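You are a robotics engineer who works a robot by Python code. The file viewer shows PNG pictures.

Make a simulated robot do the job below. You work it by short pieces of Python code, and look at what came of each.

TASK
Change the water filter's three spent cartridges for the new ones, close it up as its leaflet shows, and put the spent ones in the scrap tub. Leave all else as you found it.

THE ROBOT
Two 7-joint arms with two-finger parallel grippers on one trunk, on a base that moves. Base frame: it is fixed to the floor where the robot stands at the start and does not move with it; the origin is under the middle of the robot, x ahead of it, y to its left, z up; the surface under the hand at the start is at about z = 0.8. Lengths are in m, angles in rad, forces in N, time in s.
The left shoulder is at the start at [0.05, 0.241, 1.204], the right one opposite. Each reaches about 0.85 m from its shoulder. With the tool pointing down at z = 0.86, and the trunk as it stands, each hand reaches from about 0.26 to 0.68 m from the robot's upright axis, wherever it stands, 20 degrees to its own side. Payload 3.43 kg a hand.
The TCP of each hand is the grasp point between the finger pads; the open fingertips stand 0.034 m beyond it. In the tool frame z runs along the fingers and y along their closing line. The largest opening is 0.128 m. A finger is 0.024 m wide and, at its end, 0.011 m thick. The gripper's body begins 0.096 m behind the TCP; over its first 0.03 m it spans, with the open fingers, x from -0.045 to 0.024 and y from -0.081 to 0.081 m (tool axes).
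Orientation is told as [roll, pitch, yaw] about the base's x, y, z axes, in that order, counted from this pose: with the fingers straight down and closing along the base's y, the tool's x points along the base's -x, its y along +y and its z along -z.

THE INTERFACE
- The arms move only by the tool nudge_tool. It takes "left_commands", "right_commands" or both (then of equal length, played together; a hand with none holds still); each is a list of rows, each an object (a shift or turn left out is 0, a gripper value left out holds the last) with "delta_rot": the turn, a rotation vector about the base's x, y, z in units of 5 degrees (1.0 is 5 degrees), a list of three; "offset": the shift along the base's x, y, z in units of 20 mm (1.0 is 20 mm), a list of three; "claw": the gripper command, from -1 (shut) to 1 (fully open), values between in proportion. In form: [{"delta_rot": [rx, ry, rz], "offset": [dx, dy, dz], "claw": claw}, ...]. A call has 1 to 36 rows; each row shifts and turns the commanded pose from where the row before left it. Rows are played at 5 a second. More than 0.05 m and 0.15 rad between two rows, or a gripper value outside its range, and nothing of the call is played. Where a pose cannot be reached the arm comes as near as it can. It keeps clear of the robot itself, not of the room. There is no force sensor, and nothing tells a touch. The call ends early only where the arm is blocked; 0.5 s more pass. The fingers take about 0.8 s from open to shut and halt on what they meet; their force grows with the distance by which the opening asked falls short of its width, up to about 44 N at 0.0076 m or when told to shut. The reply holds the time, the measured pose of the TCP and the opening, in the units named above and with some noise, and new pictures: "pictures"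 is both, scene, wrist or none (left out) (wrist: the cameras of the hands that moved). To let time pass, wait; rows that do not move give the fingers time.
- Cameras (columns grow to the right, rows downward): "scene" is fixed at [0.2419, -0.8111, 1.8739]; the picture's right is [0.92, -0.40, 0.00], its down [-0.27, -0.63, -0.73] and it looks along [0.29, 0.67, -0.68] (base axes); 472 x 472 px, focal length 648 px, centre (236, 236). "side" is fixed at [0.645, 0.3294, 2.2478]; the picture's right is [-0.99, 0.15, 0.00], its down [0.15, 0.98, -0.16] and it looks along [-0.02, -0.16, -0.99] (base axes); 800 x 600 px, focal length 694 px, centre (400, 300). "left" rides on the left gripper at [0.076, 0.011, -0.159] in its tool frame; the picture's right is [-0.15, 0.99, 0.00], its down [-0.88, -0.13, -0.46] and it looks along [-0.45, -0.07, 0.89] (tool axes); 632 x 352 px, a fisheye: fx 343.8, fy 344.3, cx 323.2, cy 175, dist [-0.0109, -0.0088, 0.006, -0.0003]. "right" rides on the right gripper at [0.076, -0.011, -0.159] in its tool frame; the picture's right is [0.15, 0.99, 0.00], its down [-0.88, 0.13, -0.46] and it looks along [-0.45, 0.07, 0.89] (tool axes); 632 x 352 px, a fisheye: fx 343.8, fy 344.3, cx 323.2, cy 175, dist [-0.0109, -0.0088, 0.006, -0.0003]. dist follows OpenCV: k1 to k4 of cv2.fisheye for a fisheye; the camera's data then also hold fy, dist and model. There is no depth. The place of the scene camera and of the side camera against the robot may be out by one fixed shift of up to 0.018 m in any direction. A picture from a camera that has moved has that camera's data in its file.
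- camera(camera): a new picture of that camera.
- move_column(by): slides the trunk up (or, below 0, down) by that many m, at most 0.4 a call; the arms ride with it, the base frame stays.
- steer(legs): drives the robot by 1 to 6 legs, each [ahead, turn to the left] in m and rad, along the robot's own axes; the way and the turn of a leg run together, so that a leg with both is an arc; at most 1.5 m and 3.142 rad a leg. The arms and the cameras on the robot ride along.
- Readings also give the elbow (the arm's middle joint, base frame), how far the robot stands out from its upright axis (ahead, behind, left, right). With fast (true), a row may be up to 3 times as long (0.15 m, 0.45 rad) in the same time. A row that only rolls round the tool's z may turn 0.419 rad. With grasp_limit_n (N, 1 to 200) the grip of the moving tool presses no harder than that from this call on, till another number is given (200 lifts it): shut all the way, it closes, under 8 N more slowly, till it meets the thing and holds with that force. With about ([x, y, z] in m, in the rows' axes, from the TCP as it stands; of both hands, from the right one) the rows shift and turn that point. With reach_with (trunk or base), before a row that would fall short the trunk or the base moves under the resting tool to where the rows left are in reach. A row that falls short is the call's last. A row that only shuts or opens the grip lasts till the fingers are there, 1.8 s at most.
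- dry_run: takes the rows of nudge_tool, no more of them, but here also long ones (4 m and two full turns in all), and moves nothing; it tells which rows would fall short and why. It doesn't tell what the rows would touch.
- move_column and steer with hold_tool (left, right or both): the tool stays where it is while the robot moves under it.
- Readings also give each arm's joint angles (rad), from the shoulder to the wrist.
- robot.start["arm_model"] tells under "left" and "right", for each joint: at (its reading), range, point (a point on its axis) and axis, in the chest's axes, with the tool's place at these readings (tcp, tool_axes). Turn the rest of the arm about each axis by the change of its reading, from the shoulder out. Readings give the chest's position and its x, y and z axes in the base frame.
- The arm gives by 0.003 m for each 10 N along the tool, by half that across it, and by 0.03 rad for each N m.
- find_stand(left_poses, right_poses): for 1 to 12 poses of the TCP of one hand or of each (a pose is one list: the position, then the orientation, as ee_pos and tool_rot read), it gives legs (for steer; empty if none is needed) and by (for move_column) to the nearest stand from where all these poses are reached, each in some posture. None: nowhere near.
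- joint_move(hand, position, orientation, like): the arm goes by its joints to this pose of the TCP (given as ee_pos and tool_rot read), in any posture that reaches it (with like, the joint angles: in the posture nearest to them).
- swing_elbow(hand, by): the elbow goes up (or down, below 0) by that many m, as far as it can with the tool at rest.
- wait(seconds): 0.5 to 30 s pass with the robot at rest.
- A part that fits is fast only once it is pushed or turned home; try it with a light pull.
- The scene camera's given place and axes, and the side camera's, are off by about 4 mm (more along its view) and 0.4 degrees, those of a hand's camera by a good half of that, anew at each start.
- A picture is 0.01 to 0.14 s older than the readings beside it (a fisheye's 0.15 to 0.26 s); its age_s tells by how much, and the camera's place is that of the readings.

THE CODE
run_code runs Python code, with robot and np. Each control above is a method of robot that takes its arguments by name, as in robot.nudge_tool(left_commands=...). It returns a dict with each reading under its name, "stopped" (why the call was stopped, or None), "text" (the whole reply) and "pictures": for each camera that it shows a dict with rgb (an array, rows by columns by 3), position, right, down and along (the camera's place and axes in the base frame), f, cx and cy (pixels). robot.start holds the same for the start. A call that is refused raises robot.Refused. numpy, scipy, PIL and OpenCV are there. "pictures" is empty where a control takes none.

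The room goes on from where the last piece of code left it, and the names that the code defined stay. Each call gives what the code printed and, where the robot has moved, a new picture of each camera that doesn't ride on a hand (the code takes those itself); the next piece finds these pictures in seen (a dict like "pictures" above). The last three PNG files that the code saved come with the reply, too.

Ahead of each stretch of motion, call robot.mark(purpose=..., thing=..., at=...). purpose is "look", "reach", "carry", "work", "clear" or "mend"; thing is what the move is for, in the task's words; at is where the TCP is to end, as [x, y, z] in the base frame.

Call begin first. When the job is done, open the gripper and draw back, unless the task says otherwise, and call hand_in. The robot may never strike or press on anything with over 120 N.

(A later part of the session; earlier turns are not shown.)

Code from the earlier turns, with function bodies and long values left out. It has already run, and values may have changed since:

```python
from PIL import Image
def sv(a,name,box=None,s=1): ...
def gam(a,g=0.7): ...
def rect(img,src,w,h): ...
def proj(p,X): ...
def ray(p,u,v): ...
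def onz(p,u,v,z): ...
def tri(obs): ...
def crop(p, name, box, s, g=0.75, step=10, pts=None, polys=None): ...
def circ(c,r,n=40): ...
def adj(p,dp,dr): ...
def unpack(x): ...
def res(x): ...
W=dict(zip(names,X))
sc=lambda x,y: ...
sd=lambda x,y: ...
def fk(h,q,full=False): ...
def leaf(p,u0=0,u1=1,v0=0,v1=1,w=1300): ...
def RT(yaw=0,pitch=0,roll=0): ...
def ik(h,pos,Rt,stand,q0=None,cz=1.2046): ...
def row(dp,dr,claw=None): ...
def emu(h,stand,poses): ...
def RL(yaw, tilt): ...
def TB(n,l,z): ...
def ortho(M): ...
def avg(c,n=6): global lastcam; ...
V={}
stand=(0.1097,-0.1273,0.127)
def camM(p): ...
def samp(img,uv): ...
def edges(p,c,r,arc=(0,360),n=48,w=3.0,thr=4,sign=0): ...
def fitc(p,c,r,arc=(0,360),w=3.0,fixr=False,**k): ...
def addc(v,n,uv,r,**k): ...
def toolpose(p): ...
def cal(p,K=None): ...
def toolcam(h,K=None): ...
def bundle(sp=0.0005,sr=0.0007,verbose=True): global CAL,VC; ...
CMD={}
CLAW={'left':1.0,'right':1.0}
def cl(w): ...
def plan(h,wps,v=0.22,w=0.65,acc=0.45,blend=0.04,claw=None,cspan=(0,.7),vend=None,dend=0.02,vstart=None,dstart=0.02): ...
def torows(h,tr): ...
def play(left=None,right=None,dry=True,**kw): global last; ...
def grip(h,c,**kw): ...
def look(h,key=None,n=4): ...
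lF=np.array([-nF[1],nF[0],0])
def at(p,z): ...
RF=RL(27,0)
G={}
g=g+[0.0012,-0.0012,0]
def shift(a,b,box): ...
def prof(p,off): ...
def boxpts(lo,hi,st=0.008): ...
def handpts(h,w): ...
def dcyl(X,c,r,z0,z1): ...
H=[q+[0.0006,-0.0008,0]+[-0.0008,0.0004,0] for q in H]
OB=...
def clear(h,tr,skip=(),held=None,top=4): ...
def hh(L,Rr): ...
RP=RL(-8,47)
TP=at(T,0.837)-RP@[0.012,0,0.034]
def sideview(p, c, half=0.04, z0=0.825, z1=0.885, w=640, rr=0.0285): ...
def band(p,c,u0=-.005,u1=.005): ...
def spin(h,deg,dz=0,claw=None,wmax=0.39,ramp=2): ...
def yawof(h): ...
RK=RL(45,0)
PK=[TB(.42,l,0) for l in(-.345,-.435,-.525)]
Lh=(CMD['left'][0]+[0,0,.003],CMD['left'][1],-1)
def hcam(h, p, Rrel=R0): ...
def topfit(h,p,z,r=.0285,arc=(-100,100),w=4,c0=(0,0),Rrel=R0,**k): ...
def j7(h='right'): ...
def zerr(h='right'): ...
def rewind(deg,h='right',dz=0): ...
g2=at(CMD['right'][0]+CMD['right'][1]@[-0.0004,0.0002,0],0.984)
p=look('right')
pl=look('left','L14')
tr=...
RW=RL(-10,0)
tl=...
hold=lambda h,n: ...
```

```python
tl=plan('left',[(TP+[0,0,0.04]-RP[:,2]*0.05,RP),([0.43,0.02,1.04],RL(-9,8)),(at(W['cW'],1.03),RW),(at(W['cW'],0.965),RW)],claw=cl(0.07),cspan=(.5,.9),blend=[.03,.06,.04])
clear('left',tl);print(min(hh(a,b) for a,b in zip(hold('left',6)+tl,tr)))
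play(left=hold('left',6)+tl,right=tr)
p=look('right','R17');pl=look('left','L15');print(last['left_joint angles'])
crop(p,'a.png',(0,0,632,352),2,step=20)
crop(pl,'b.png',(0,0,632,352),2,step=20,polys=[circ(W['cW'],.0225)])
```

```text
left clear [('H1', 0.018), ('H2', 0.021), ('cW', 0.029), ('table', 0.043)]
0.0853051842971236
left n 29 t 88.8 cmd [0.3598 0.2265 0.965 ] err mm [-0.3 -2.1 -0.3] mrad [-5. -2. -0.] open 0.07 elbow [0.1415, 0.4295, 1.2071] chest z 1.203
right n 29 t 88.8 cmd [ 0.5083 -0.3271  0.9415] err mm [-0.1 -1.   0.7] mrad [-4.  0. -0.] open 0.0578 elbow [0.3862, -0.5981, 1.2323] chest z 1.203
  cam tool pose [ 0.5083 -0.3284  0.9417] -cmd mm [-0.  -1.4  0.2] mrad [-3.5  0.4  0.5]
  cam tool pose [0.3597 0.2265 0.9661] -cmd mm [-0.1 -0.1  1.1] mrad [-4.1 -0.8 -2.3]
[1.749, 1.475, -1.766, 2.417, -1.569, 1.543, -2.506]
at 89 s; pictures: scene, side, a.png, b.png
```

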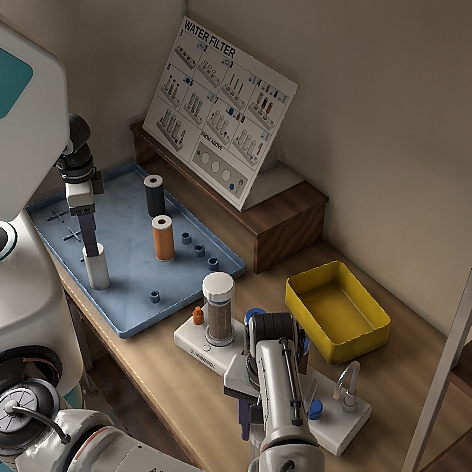

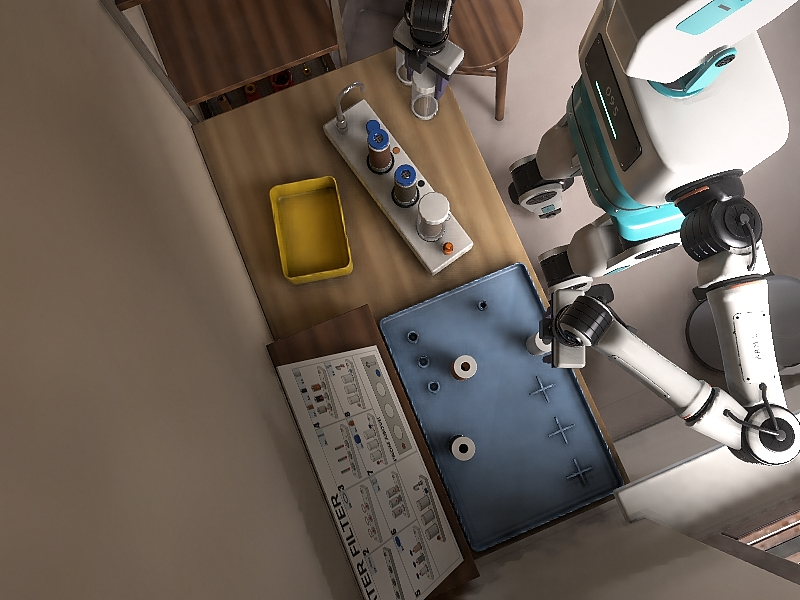

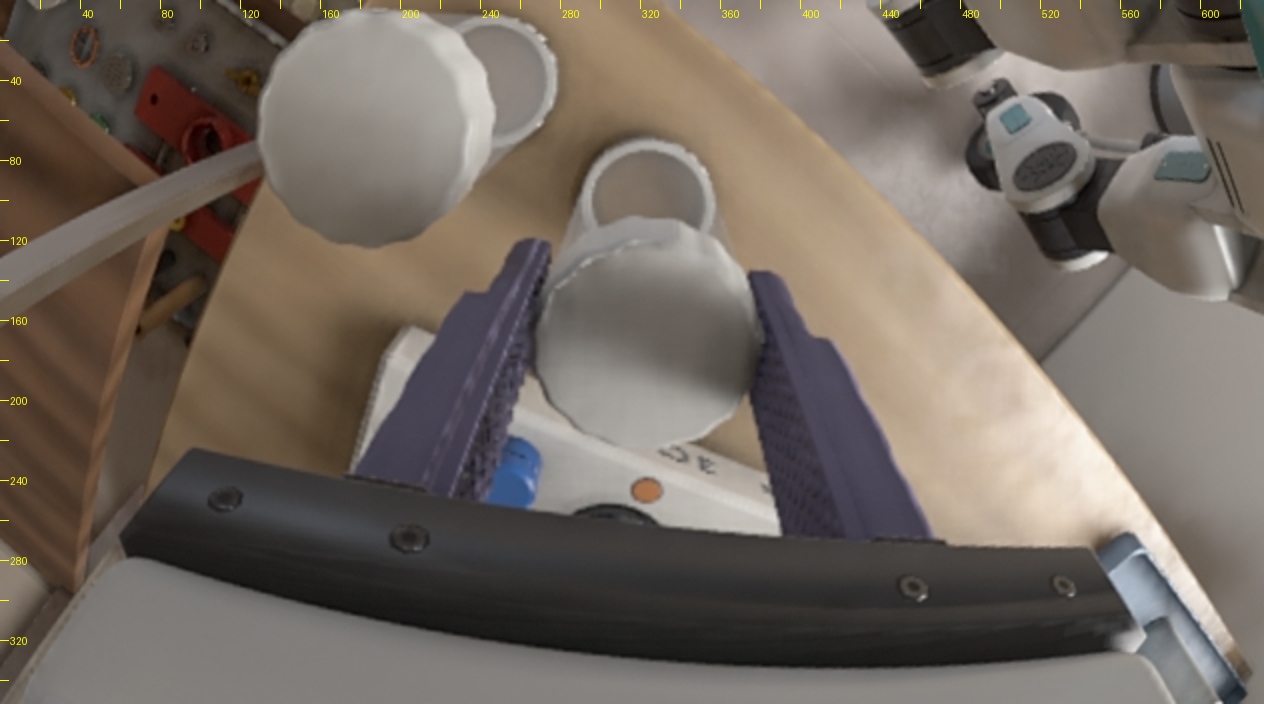

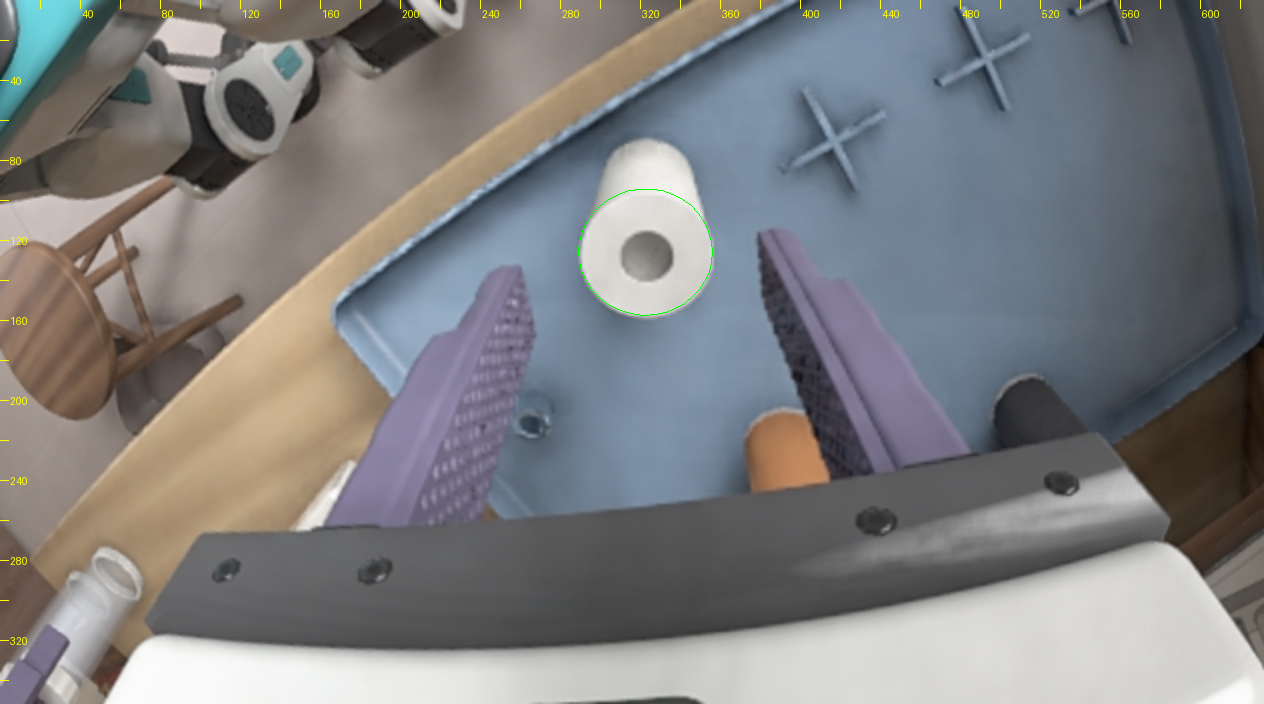

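```python
robot.mark(purpose='clear',thing='second housing',at=list(at(PK[1],1.04)))
play(right=[(CMD['right'][0]+[0,0,-0.0007],RK,cl(0.072))],dry=False)
G['P2']=CMD['right'][0].copy();V['R18']=avg('right')
OB['P2']=(PK[1],.029,.8,.95)
g1=g2+0.09*lF
tr=plan('right',[(at(PK[1],1.05),RK),(at(g1,1.06),RL(-25,0)),(at(g1,1.03),RL(-25,0))],blend=[0.045,0.025])
clear('right',tr)
robot.mark(purpose='reach',thing='first housing of the water filter',at=list(at(g1,0.984)))
play(right=tr)
p=look('right','R19')
crop(p,'a.png',(130,0,530,280),3.4,polys=[circ(at(CMD['right'][0],0.9905),.029)],pts=[W['dotO'],W['dotK'],W['dotW']])
print(last['right_joint angles'],topfit('right',V['R19'],-.04))
```

```text
right n 1 t 89.6 cmd [ 0.5083 -0.3271  0.9408] err mm [ 0.5 -1.  -0.7] mrad [-4.  1. -0.] open 0.0716 elbow [0.3862, -0.5981, 1.2323] chest z 1.2029
right clear [('P2', 0.007), ('H1', 0.009), ('P3', 0.015), ('H2', 0.046)]
right n 16 t 93.3 cmd [ 0.5413 -0.0453  1.03  ] err mm [0.4 0.3 0.5] mrad [-1. -0. -3.] open 0.0716 elbow [0.4825, -0.3339, 1.306] chest z 1.2021
  cam tool pose [ 0.541  -0.0459  1.0289] -cmd mm [-0.2 -0.6 -1.1] mrad [-2.8  2.4  0. ]
[1.937, 0.108, -1.826, 1.489, 1.957, -1.403, 1.864] (array([-0.0012, -0.0008, -0.04  ]), np.float64(0.02837321673015197), np.float64(0.43647547527332325), 47)
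at 93 s; pictures: scene, side, a.png
```

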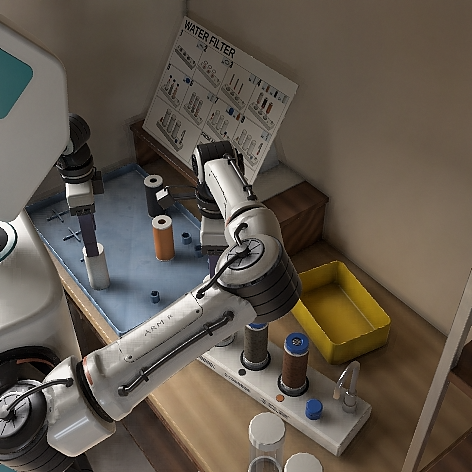

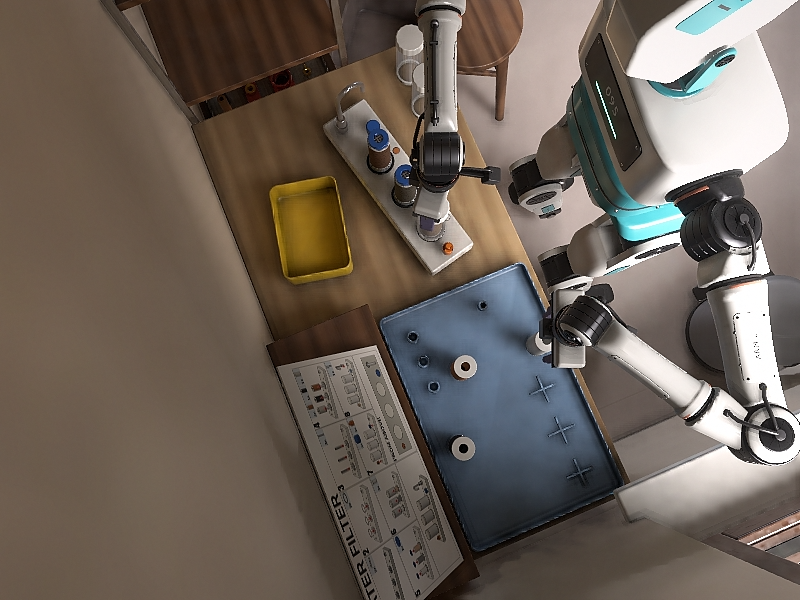

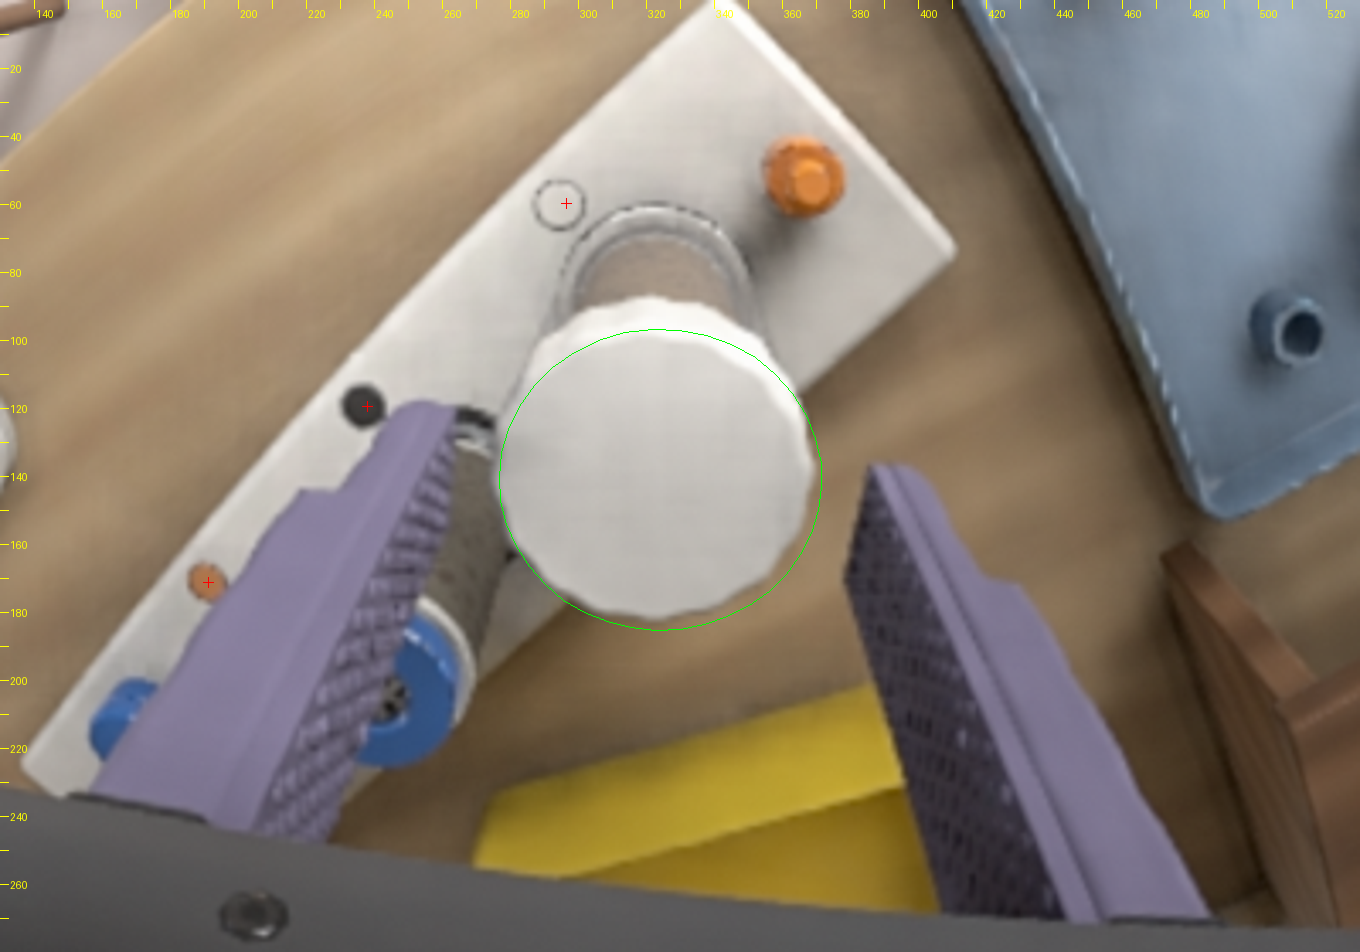

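```python
def hv(h,x,y): # vector ahead/left of the hand's heading, in base axes
    a=CMD[h][1][:,1];a=at(a,0)/np.linalg.norm(a[:2]);return x*np.array([a[1],-a[0],0])+y*a
g1=at(CMD['right'][0]+hv('right',-.0013,-.0008),0.984)
play(right=plan('right',[(g1,None)],claw=cl(0.069),cspan=(0,.3),v=0.12))
grip('right',-1)
V['R20']=avg('right');d0=avg('side')
robot.mark(purpose='work',thing='first housing: unscrew it',at=list(at(g1,0.993)))
play(right=spin('right',268,dz=0.0022,ramp=3))
d1=avg('side');print('base shift px',shift(d0,d1,(420,255,475,278)),shift(d0,d1,(322,98,368,140)),j7())
```

```text
right n 4 t 94.6 cmd [ 0.5398 -0.0455  0.984 ] err mm [ 1.7  0.8 -1.4] mrad [-4.  4.  0.] open 0.0699 elbow [0.4857, -0.3324, 1.2878] chest z 1.2019
right n 1 t 95.8 cmd [ 0.5398 -0.0455  0.984 ] err mm [-0.1  0.2 -2. ] mrad [-6.  4.  0.] open 0.058 elbow [0.4857, -0.3324, 1.2878] chest z 1.2019
right n 15 t 99.2 cmd [ 0.5398 -0.0455  0.9862] err mm [0.9 0.3 0.5] mrad [ 3.  4. -1.] open 0.058 elbow [0.4987, -0.342, 1.2321] chest z 1.2037
base shift px (array([-0.0208,  0.0368]), 0.9979666538138346) (array([-0.0545,  0.0377]), 0.9979861067425463) -2.742
at 99 s; pictures: scene, side
```

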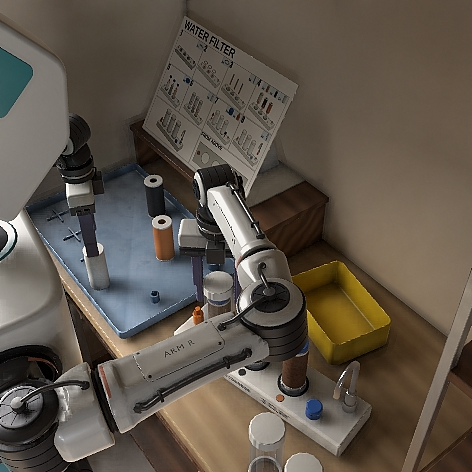

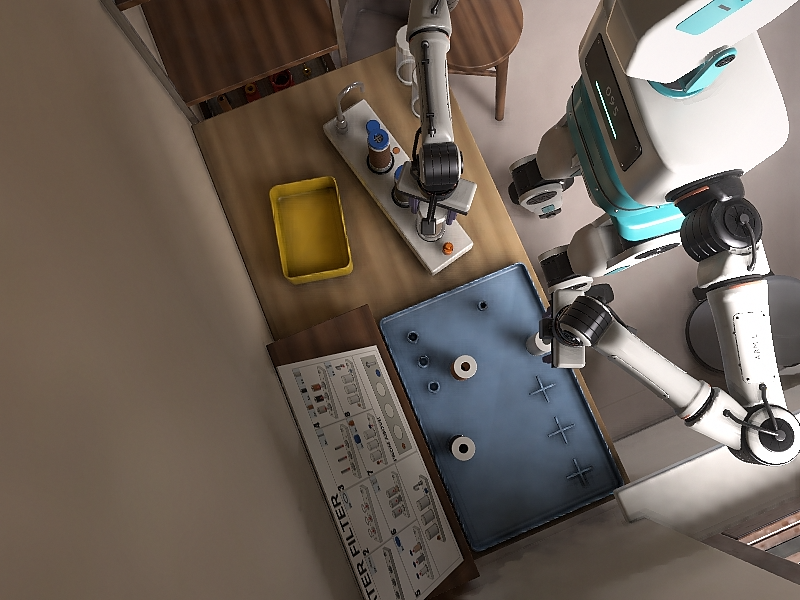

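```python
rewind(-292.5)
play(right=spin('right',292.5,dz=0.0024))
rewind(-292.5)
V['R21']=avg('right')
play(right=spin('right',182,dz=0.0055))
p=look('right','R22')
Image.fromarray(np.hstack([crop(cal(V[k]),None,(240,40,410,240),4) for k in('R21','R22')])).save('a.png')
```

```text
right n 1 t 100.1 cmd [ 0.5398 -0.0455  0.9862] err mm [-1.3 -0.5 -0.7] mrad [ 3.  4. -1.] open 0.0687 elbow [0.5003, -0.3448, 1.2336] chest z 1.2037
right n 16 t 103.7 cmd [ 0.5398 -0.0455  0.9862] err mm [ 1.8  0.1 -0.1] mrad [-3.  1. -0.] open 0.0687 elbow [0.4872, -0.3306, 1.2989] chest z 1.2034
right n 1 t 104.9 cmd [ 0.5398 -0.0455  0.9862] err mm [ 0.4  1.2 -0.3] mrad [-3.  1. -0.] open 0.0579 elbow [0.4872, -0.3306, 1.2989] chest z 1.2034
right n 16 t 108.5 cmd [ 0.5398 -0.0455  0.9886] err mm [0.8 0.3 0.1] mrad [-0.  4.  4.] open 0.0579 elbow [0.5006, -0.3444, 1.2353] chest z 1.2029
right n 1 t 109.3 cmd [ 0.5398 -0.0455  0.9886] err mm [-0.3 -1.1  0.6] mrad [1. 3. 4.] open 0.0691 elbow [0.4967, -0.3433, 1.2363] chest z 1.203
right n 16 t 112.9 cmd [ 0.5398 -0.0455  0.9886] err mm [-0.1 -0.2  0. ] mrad [-1.  3. -1.] open 0.0691 elbow [0.4848, -0.3298, 1.3035] chest z 1.2033
right n 1 t 114.4 cmd [ 0.5398 -0.0455  0.9886] err mm [ 0.  -0.3  0.1] mrad [-1.  3. -1.] open 0.0581 elbow [0.4848, -0.3298, 1.3035] chest z 1.2034
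right n 11 t 117.1 cmd [ 0.5398 -0.0455  0.9941] err mm [ 0.3  0.6 -0.9] mrad [ 1. -2.  7.] open 0.0581 elbow [0.4971, -0.3421, 1.251] chest z 1.2022
  cam tool pose [ 0.5409 -0.0449  0.9938] -cmd mm [ 1.2  0.5 -0.3] mrad [ 1.5 -3.   7.7]
at 117 s; pictures: scene, side, a.png
```

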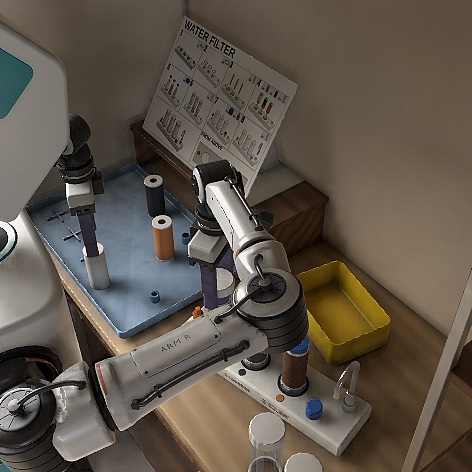

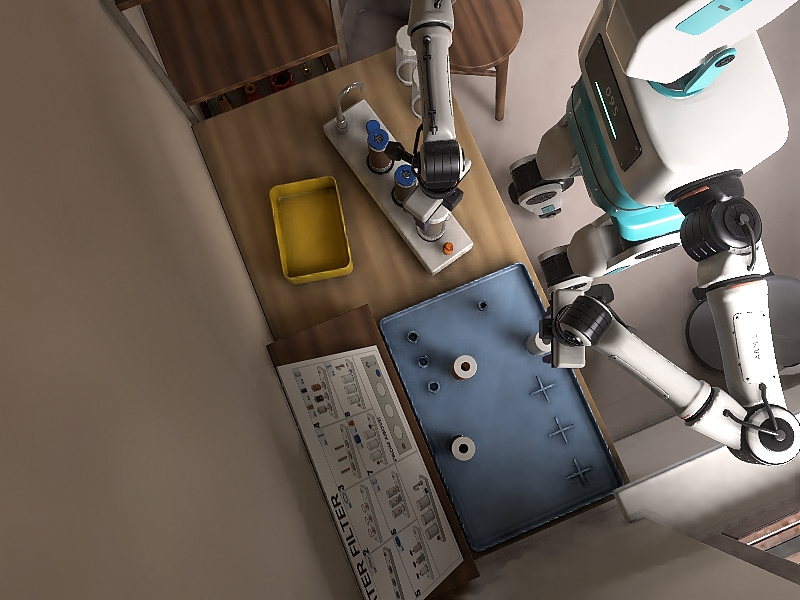

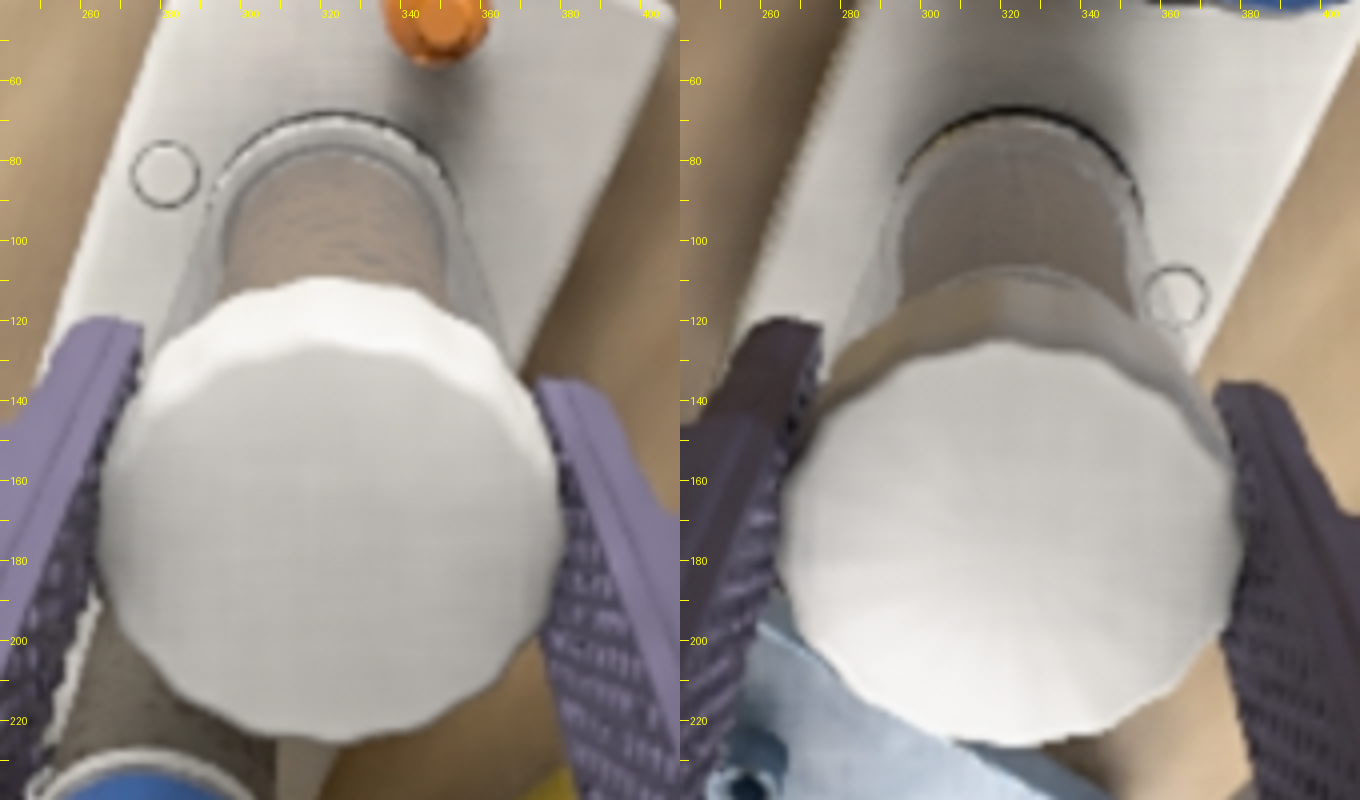

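```python
OB['H1']=(H[0],.0225,.83,.968)
tr=plan('right',[(at(g1,1.138),None),(at(PK[0],1.138),RK),(at(PK[0],0.941),RK)],blend=[0.014,0.06],vstart=0.12,dstart=0.12,vend=0.03,dend=0.008)
clear('right',tr[7:],held=(.029,-.144,.007),top=5)
robot.mark(purpose='carry',thing='first housing, to stand it on the table',at=list(at(PK[0],0.941)))
play(right=tr)
p=look('right','R23')
crop(p,'a.png',(0,0,632,352),2,step=20)
```

```text
right clear [('P2', 0.017), ('held-H1', 0.026), ('held-H2', 0.028), ('held-P2', 0.032), ('held-H3', 0.072)]
right n 26 t 122.5 cmd [ 0.4877 -0.2395  0.941 ] err mm [-1.1  0.4  0.4] mrad [-2. -2.  6.] open 0.0581 elbow [0.446, -0.5238, 1.2546] chest z 1.2038
  cam tool pose [ 0.4883 -0.2406  0.9403] -cmd mm [ 0.6 -1.1 -0.7] mrad [-3.2 -2.5  6.3]
at 123 s; pictures: scene, side, a.png
```

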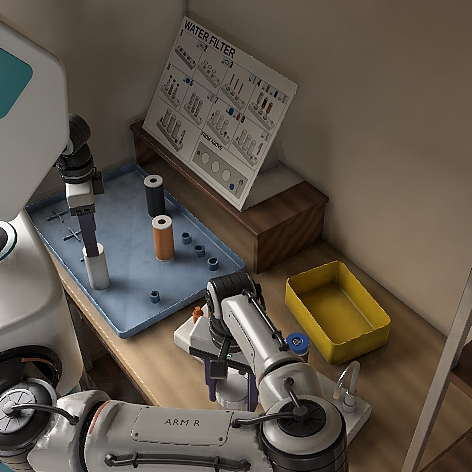

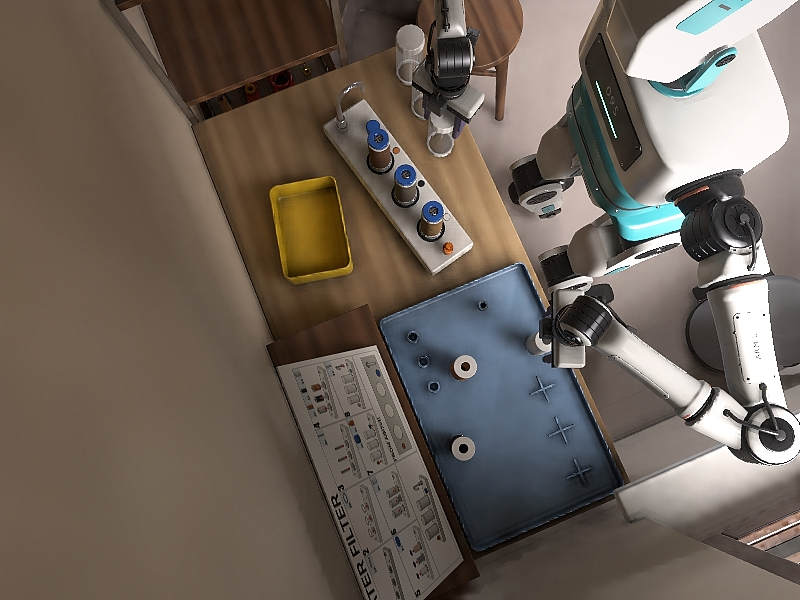

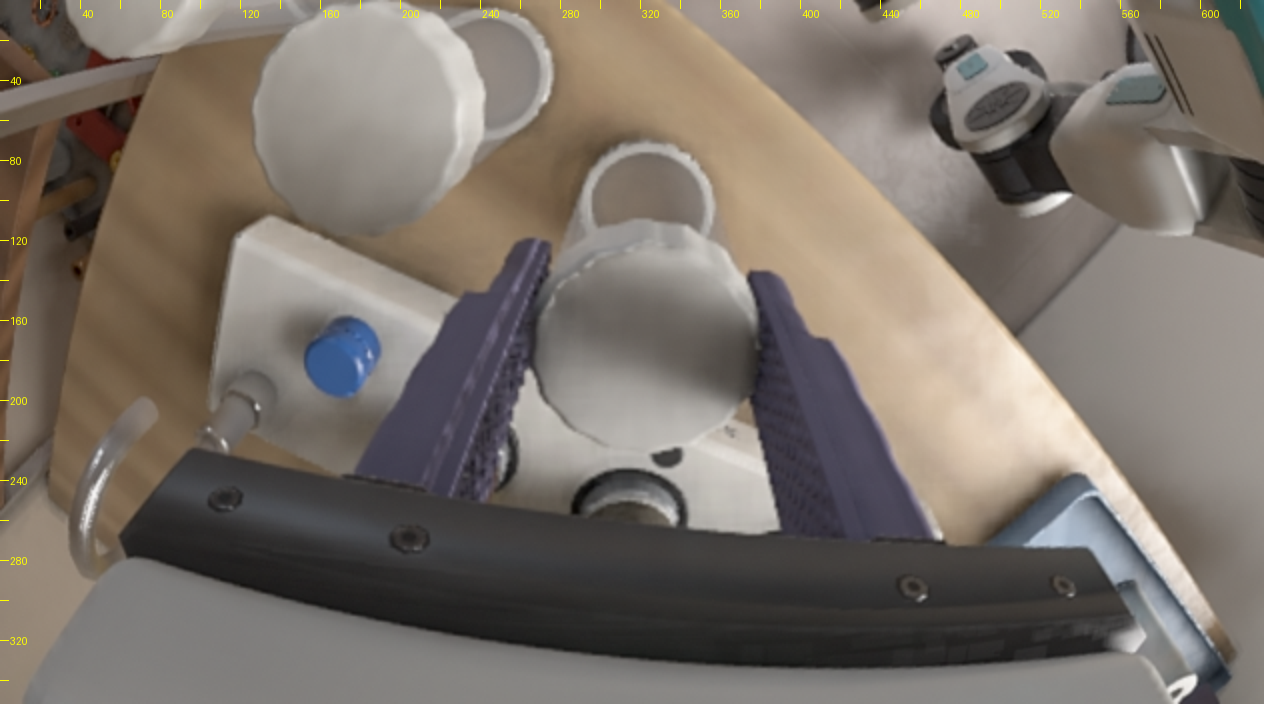

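```python
cs=cal(V['scene']);cd=cal(V['side'])
print('cap3',tri([(cs,297,341.4),(cd,378.5,138.5)]))
robot.mark(purpose='clear',thing='first housing',at=list(at(PK[0],1.02)))
play(right=[(CMD['right'][0]+[0,0,-0.0005],RK,cl(0.072))],dry=False)
G['P1']=CMD['right'][0].copy();V['R24']=avg('right')
OB['P1']=(PK[0],.029,.8,.95)
GG=[g1,g2,g]
tr=plan('right',[(at(PK[0],1.035),RK),(at(g1,1.035),RF),(at(g1,1.015),RF)],blend=[0.04,0.015],claw=cl(0.054),cspan=(.45,.85))
clear('right',tr)
robot.mark(purpose='reach',thing='blue cap on the first cartridge',at=list(at(g1,0.993)))
play(right=tr)
p=look('right','R25',8);sN=cal(avg('scene',8))
crop(p,'a.png',(200,20,460,220),5)
crop(sN,'b.png',(190,270,320,400),9)
```

```text
cap3 (array([ 0.6238, -0.2057,  0.9634]), [array([0., 0.]), array([ 0., -0.])])
right n 1 t 123.6 cmd [ 0.4877 -0.2395  0.9405] err mm [ 0.4  0.6 -0.3] mrad [-1. -3. -3.] open 0.0716 elbow [0.4463, -0.5264, 1.2588] chest z 1.2065
right clear [('P1', 0.007), ('H1', 0.014), ('P2', 0.015), ('H2', 0.033)]
right n 11 t 126.3 cmd [ 0.5398 -0.0455  1.015 ] err mm [0.8 1.2 0. ] mrad [-3. -1. -0.] open 0.0583 elbow [0.4845, -0.3379, 1.296] chest z 1.204
  cam tool pose [ 0.5386 -0.0444  1.0148] -cmd mm [-1.2  1.1 -0.2] mrad [-1.9 -1.   3.6]
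at 126 s; pictures: scene, side, a.png, b.png
```

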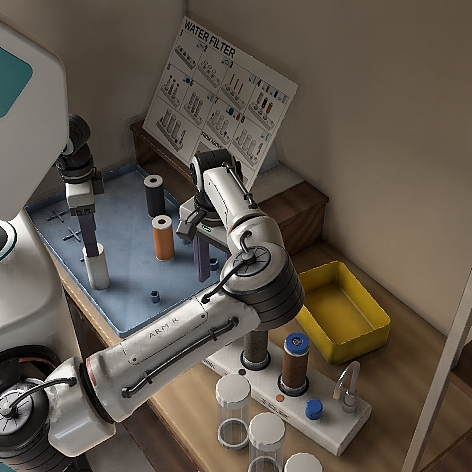

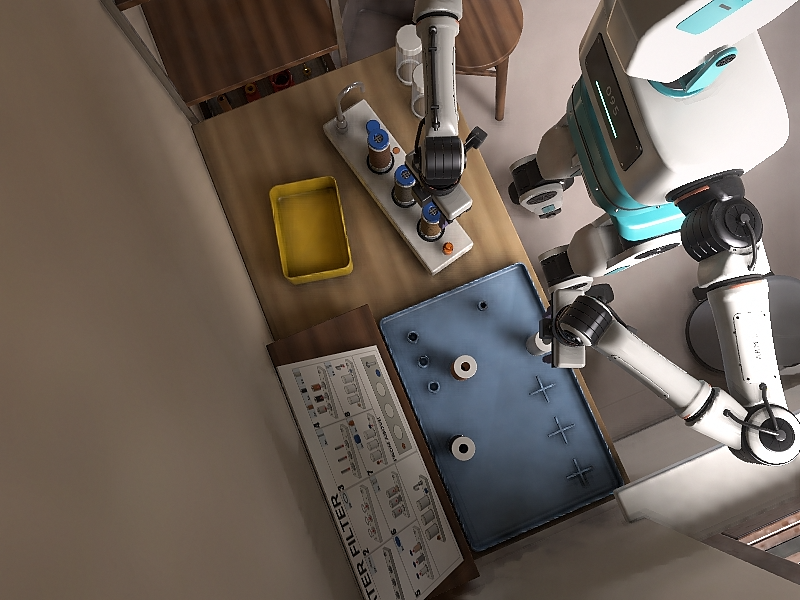

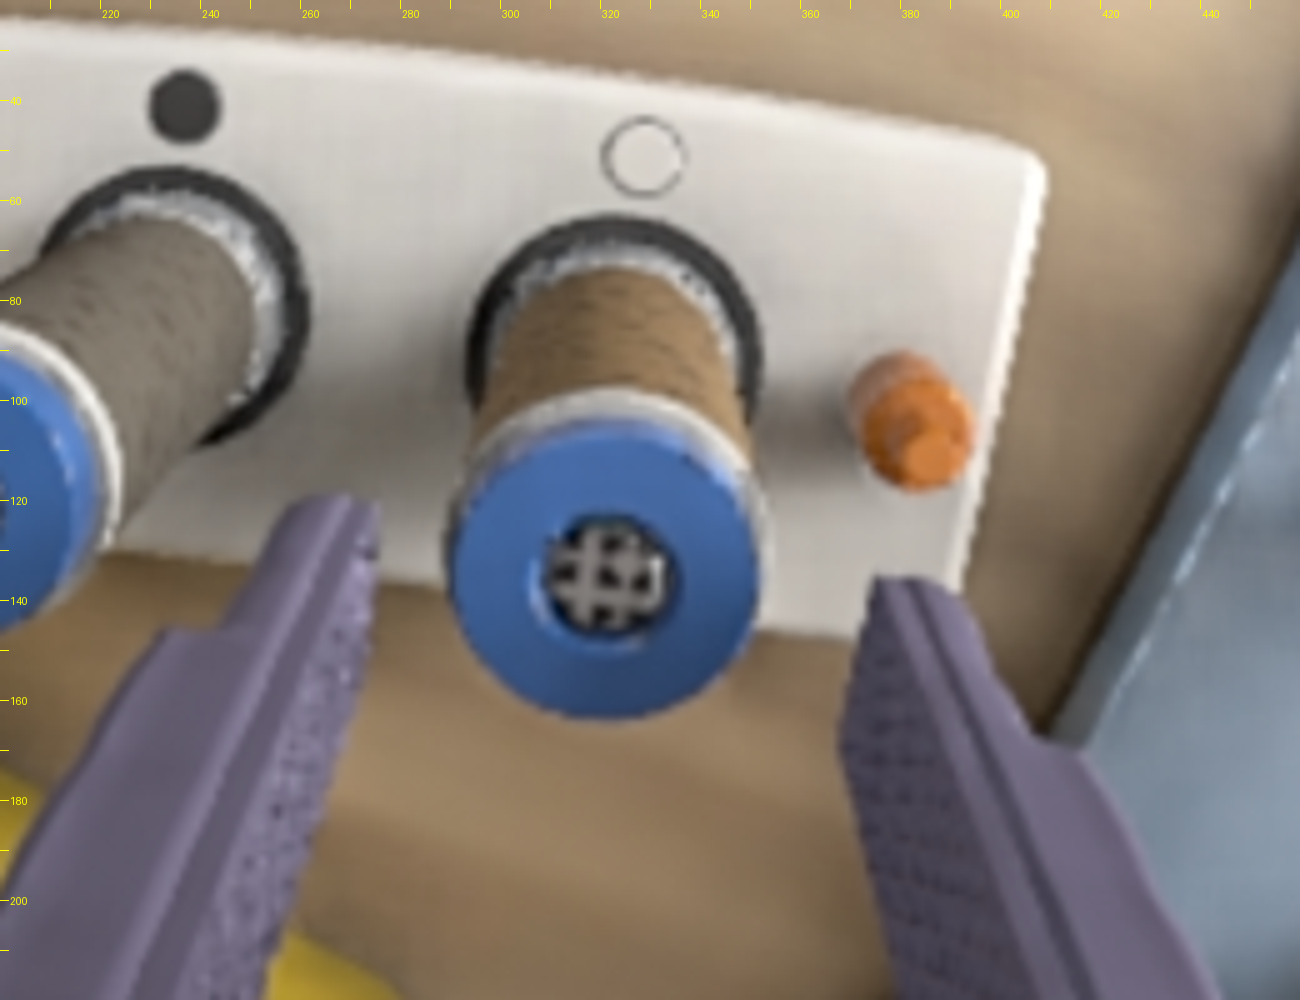

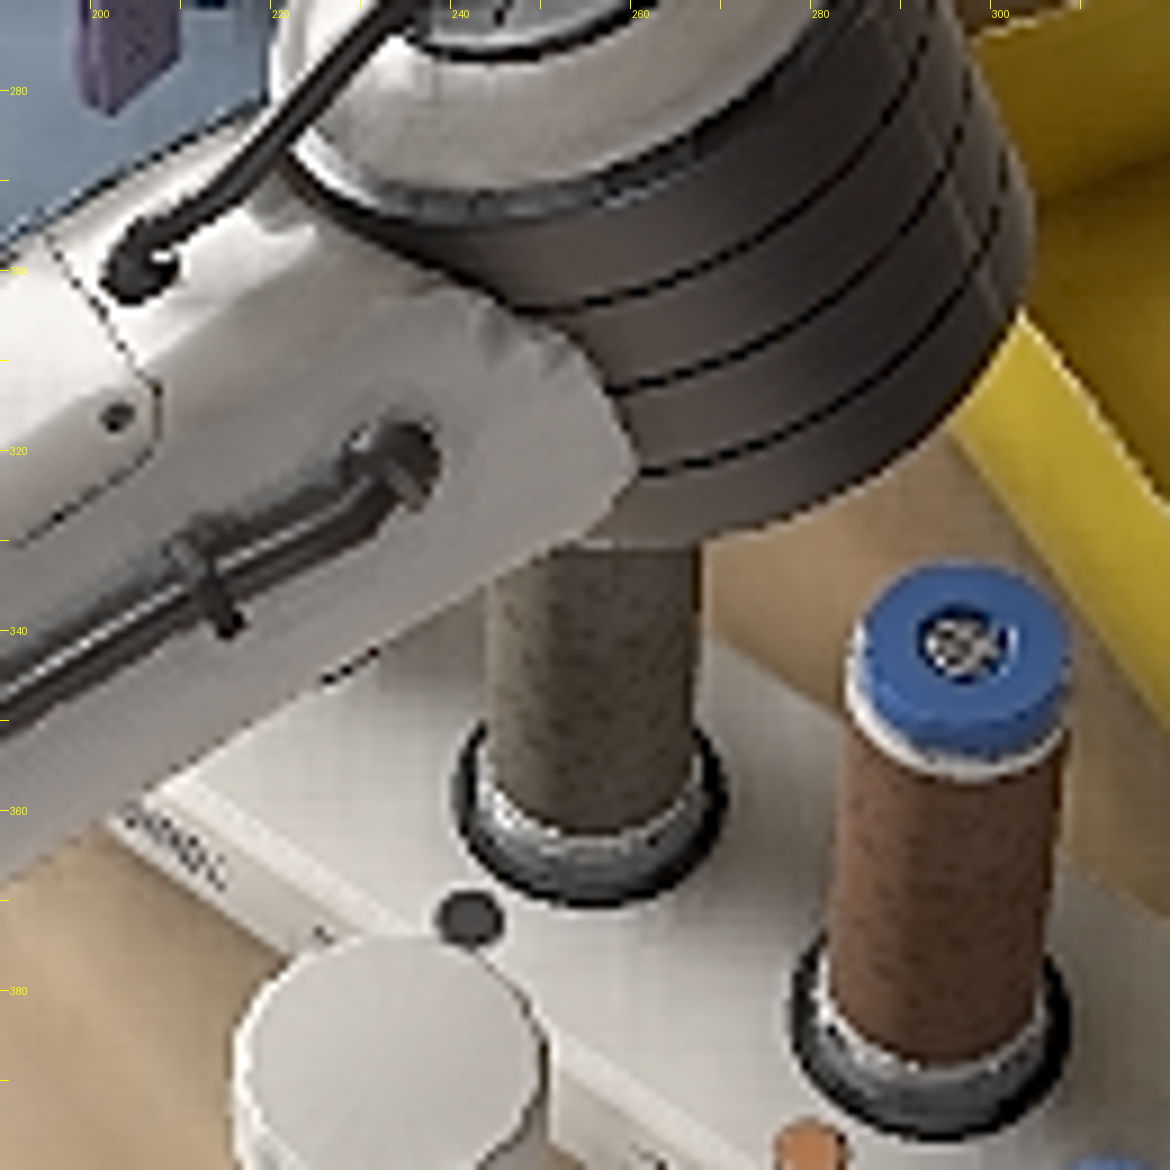

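```python
cdN=cal(avg('side',8))
c3=np.array([0.6236,-0.2058,0])
for z in(.960,.962,.964,.966):
    a=fitc(sN,at(c3,z),.020,arc=(-30,160),w=2);b=fitc(cdN,at(c3,z),.020,arc=(150,270),w=2,fixr=True);c=fitc(hcam('right',V['R25']),[0,0,z-1.0148],.020,arc=(-80,80),w=3)
    print(z,a,b[0],c)
# vertical profile down the near side in the scene view
v=at(sN['position']-c3,0);v/=np.linalg.norm(v)
for z in np.arange(.968,.944,-.001):
    print(round(z,3),samp(sN['rgb'],proj(sN,at(c3,z)+v*.020))[0].round(),samp(sN['rgb'],proj(sN,at(c3,z)+v*.022))[0].round())
```

```text
0.96 (array([ 0.6255, -0.2044,  0.96  ]), np.float64(0.020192171302077302), np.float64(0.14143739601066668), 47) [ 0.6234 -0.2071  0.96  ] (array([ 0.0022, -0.0011, -0.0548]), np.float64(0.019892053540187405), np.float64(0.21426357892793968), 48)
0.962 (array([ 0.6247, -0.2057,  0.962 ]), np.float64(0.02015684246721673), np.float64(0.1516125317553781), 47) [ 0.6235 -0.2063  0.962 ] (array([ 0.0014, -0.0012, -0.0528]), np.float64(0.01974950390109387), np.float64(0.2399896788936976), 47)
0.964 (array([ 0.6239, -0.207 ,  0.964 ]), np.float64(0.020095915539624302), np.float64(0.14312597003360977), 47) [ 0.6236 -0.2054  0.964 ] (array([ 0.0007, -0.0013, -0.0508]), np.float64(0.0195368323926839), np.float64(0.20662674837404194), 47)
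0.966 (array([ 0.623 , -0.2084,  0.966 ]), np.float64(0.020050545886043394), np.float64(0.14329823209068196), 47) [ 0.6237 -0.2046  0.966 ] (array([-0.0001, -0.0014, -0.0488]), np.float64(0.019370198644396017), np.float64(0.22887278881800613), 47)
0.968 [ 42.  67. 113.] [ 42.  64. 108.]
0.967 [ 43.  68. 114.] [ 40.  61. 103.]
0.966 [ 43.  66. 111.] [37. 57. 97.]
0.965 [ 41.  63. 106.] [33. 52. 90.]
0.964 [ 39.  60. 101.] [30. 47. 83.]
0.963 [35. 55. 94.] [28. 44. 77.]
0.962 [32. 50. 87.] [28. 41. 72.]
0.961 [29. 45. 80.] [26. 39. 67.]
0.96 [28. 43. 75.] [31. 42. 67.]
0.959 [27. 40. 71.] [38. 46. 67.]
0.958 [28. 39. 67.] [44. 51. 68.]
0.957 [34. 43. 67.] [63. 67. 80.]
0.956 [40. 48. 67.] [82. 84. 91.]
0.955 [51. 57. 72.] [100.  99. 102.]
0.954 [70. 73. 84.] [113. 111. 111.]
0.953 [89. 90. 96.] [126. 122. 119.]
0.952 [105. 103. 106.] [126. 119. 114.]
0.951 [118. 115. 114.] [99. 91. 85.]
0.95 [131. 126. 122.] [72. 62. 55.]
0.949 [117. 110. 104.] [54. 42. 34.]
0.948 [90. 81. 75.] [47. 33. 25.]
0.947 [62. 51. 44.] [41. 27. 17.]
0.946 [51. 39. 31.] [42. 26. 17.]
0.945 [45. 31. 22.] [46. 29. 20.]
0.944 [40. 24. 15.] [50. 33. 23.]
at 126 s; pictures: none, as the robot has not moved
```

```python
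q=hcam('right',V['R25']);print(onz(q,321.4,135.8,-.0518))
k1=at(CMD['right'][0]+hv('right',.001,-.0012),0.9897)
play(right=plan('right',[(k1,None)],v=0.08))
V['R26']=avg('right')
grip('right',-1,grasp_limit_n=25)
V['R27']=avg('right')
robot.mark(purpose='work',thing='blue cap on the first cartridge: pull it off',at=list(at(k1,1.01)))
play(right=plan('right',[(at(k1,0.995),None)],v=0.02))
p=look('right','R28')
Image.fromarray(np.hstack([crop(cal(V[k]),None,(260,50,390,200),3.6) for k in('R26','R27','R28')])).save('a.png')
```

```text
[ 0.0004 -0.001  -0.0518]
right n 3 t 127.3 cmd [ 0.5412 -0.0461  0.9897] err mm [ 2.6  0.6 -0.6] mrad [-3. -0. -0.] open 0.0544 elbow [0.4894, -0.335, 1.2845] chest z 1.2036
right n 1 t 128.4 cmd [ 0.5412 -0.0461  0.9897] err mm [ 2.6  0.5 -0.7] mrad [-3. -0. -0.] open 0.0431 elbow [0.4898, -0.333, 1.2836] chest z 1.2036
right n 2 t 129.2 cmd [ 0.5412 -0.0461  0.995 ] err mm [1.7 0.7 0.7] mrad [-3. -0. -0.] open 0.0429 elbow [0.491, -0.3347, 1.2879] chest z 1.2036
  cam tool pose [ 0.5418 -0.0465  0.9948] -cmd mm [ 0.6 -0.3 -0.2] mrad [-3.  -1.5  3.7]
at 129 s; pictures: scene, side, a.png
```

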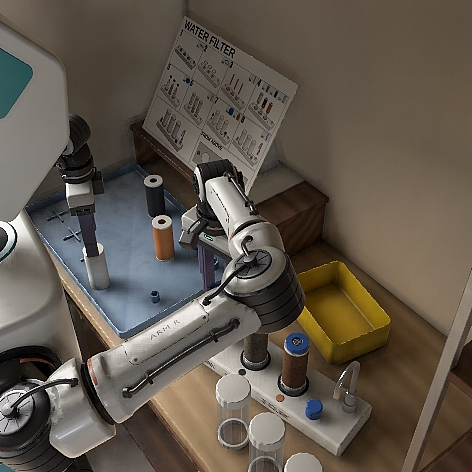

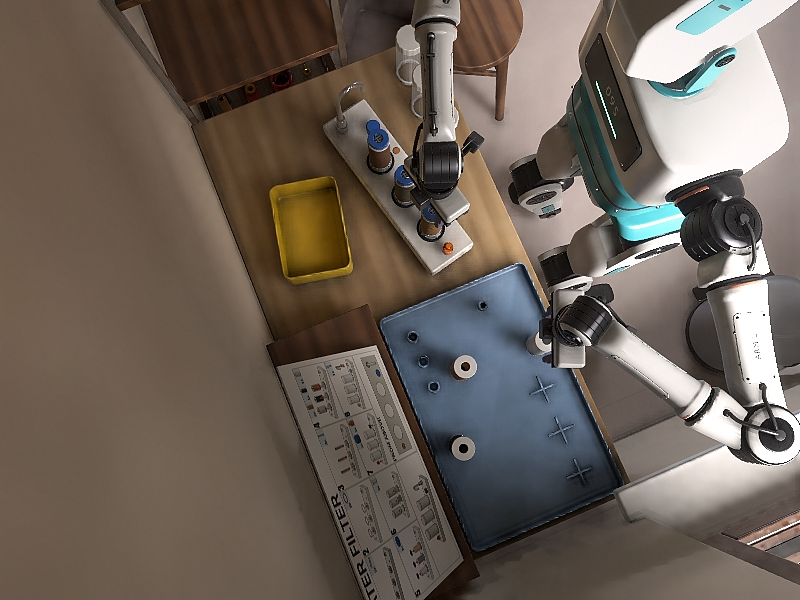

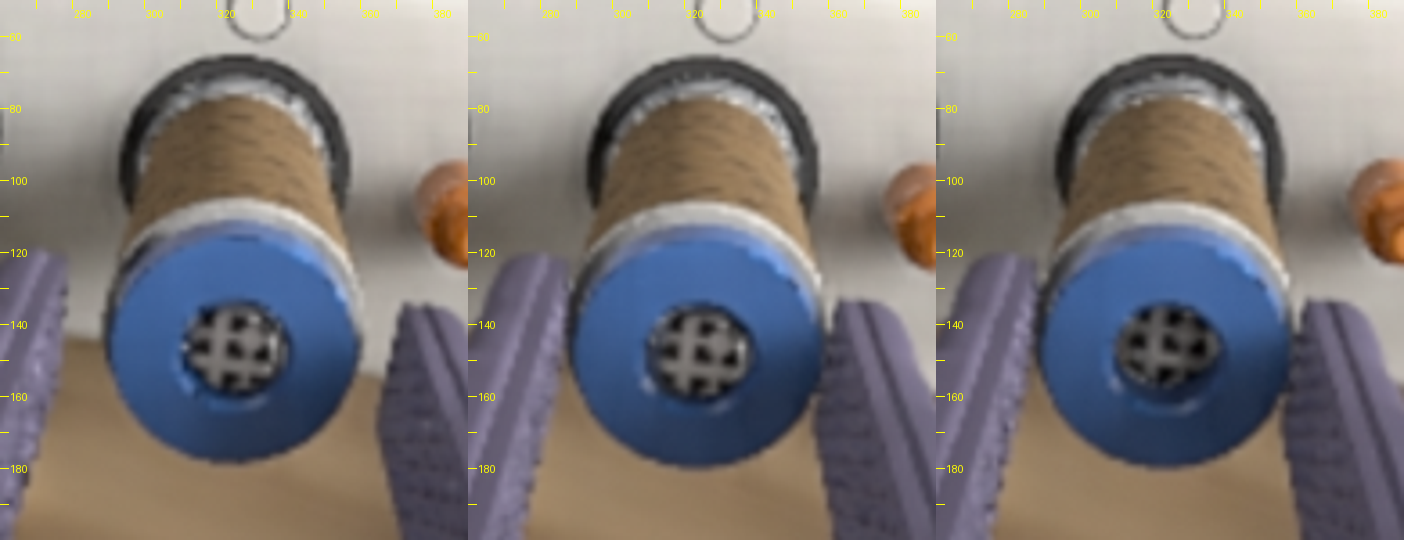

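```python
robot.mark(purpose='mend',thing='blue cap on the first cartridge: grip it higher',at=list(at(k1,0.9922)))
play(right=plan('right',[(at(k1,0.9897),None)],v=0.03))
grip('right',cl(0.050))
k1=at(k1+hv('right',-.0006,0.0002),0.9922)
play(right=[(k1,CMD['right'][1],cl(0.050))],dry=False)
grip('right',-1)
V['R27']=avg('right')
print(last['right_opening'])
if last['right_opening']<0.0412:
    robot.mark(purpose='carry',thing='blue cap from the first cartridge',at=list(at(PK[0],0.979)))
    play(right=plan('right',[(at(k1,1.012),None)],v=0.06))
p=look('right','R28')
Image.fromarray(np.hstack([crop(cal(V[k]),None,(260,50,390,200),5) for k in('R27','R28')])).save('a.png')
```

```text
right n 2 t 130.0 cmd [ 0.5412 -0.0461  0.9897] err mm [ 1.7 -1.2 -0.6] mrad [-3. -0. -0.] open 0.0429 elbow [0.4884, -0.3342, 1.2836] chest z 1.2036
right n 1 t 130.7 cmd [ 0.5412 -0.0461  0.9897] err mm [ 1.6 -1.2 -0.7] mrad [-3. -0. -0.] open 0.0497 elbow [0.4884, -0.3342, 1.2836] chest z 1.2036
right n 1 t 131.2 cmd [ 0.5406 -0.0462  0.9922] err mm [-0.2  0.7  0.8] mrad [-3. -1. -0.] open 0.0497 elbow [0.4885, -0.3359, 1.2865] chest z 1.2036
right n 1 t 132.4 cmd [ 0.5406 -0.0462  0.9922] err mm [-0.2  0.9  0.9] mrad [-3. -1. -0.] open 0.0392 elbow [0.4885, -0.3359, 1.2865] chest z 1.2036
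0.0392
right n 3 t 133.4 cmd [ 0.5406 -0.0462  1.012 ] err mm [ 1.4 -0.5  0.9] mrad [-3. -0. -0.] open 0.0392 elbow [0.4882, -0.3411, 1.2948] chest z 1.2036
  cam tool pose [ 0.5397 -0.0477  1.0118] -cmd mm [-0.9 -1.5 -0.2] mrad [-3.2 -2.   2.3]
at 133 s; pictures: scene, side, a.png
```

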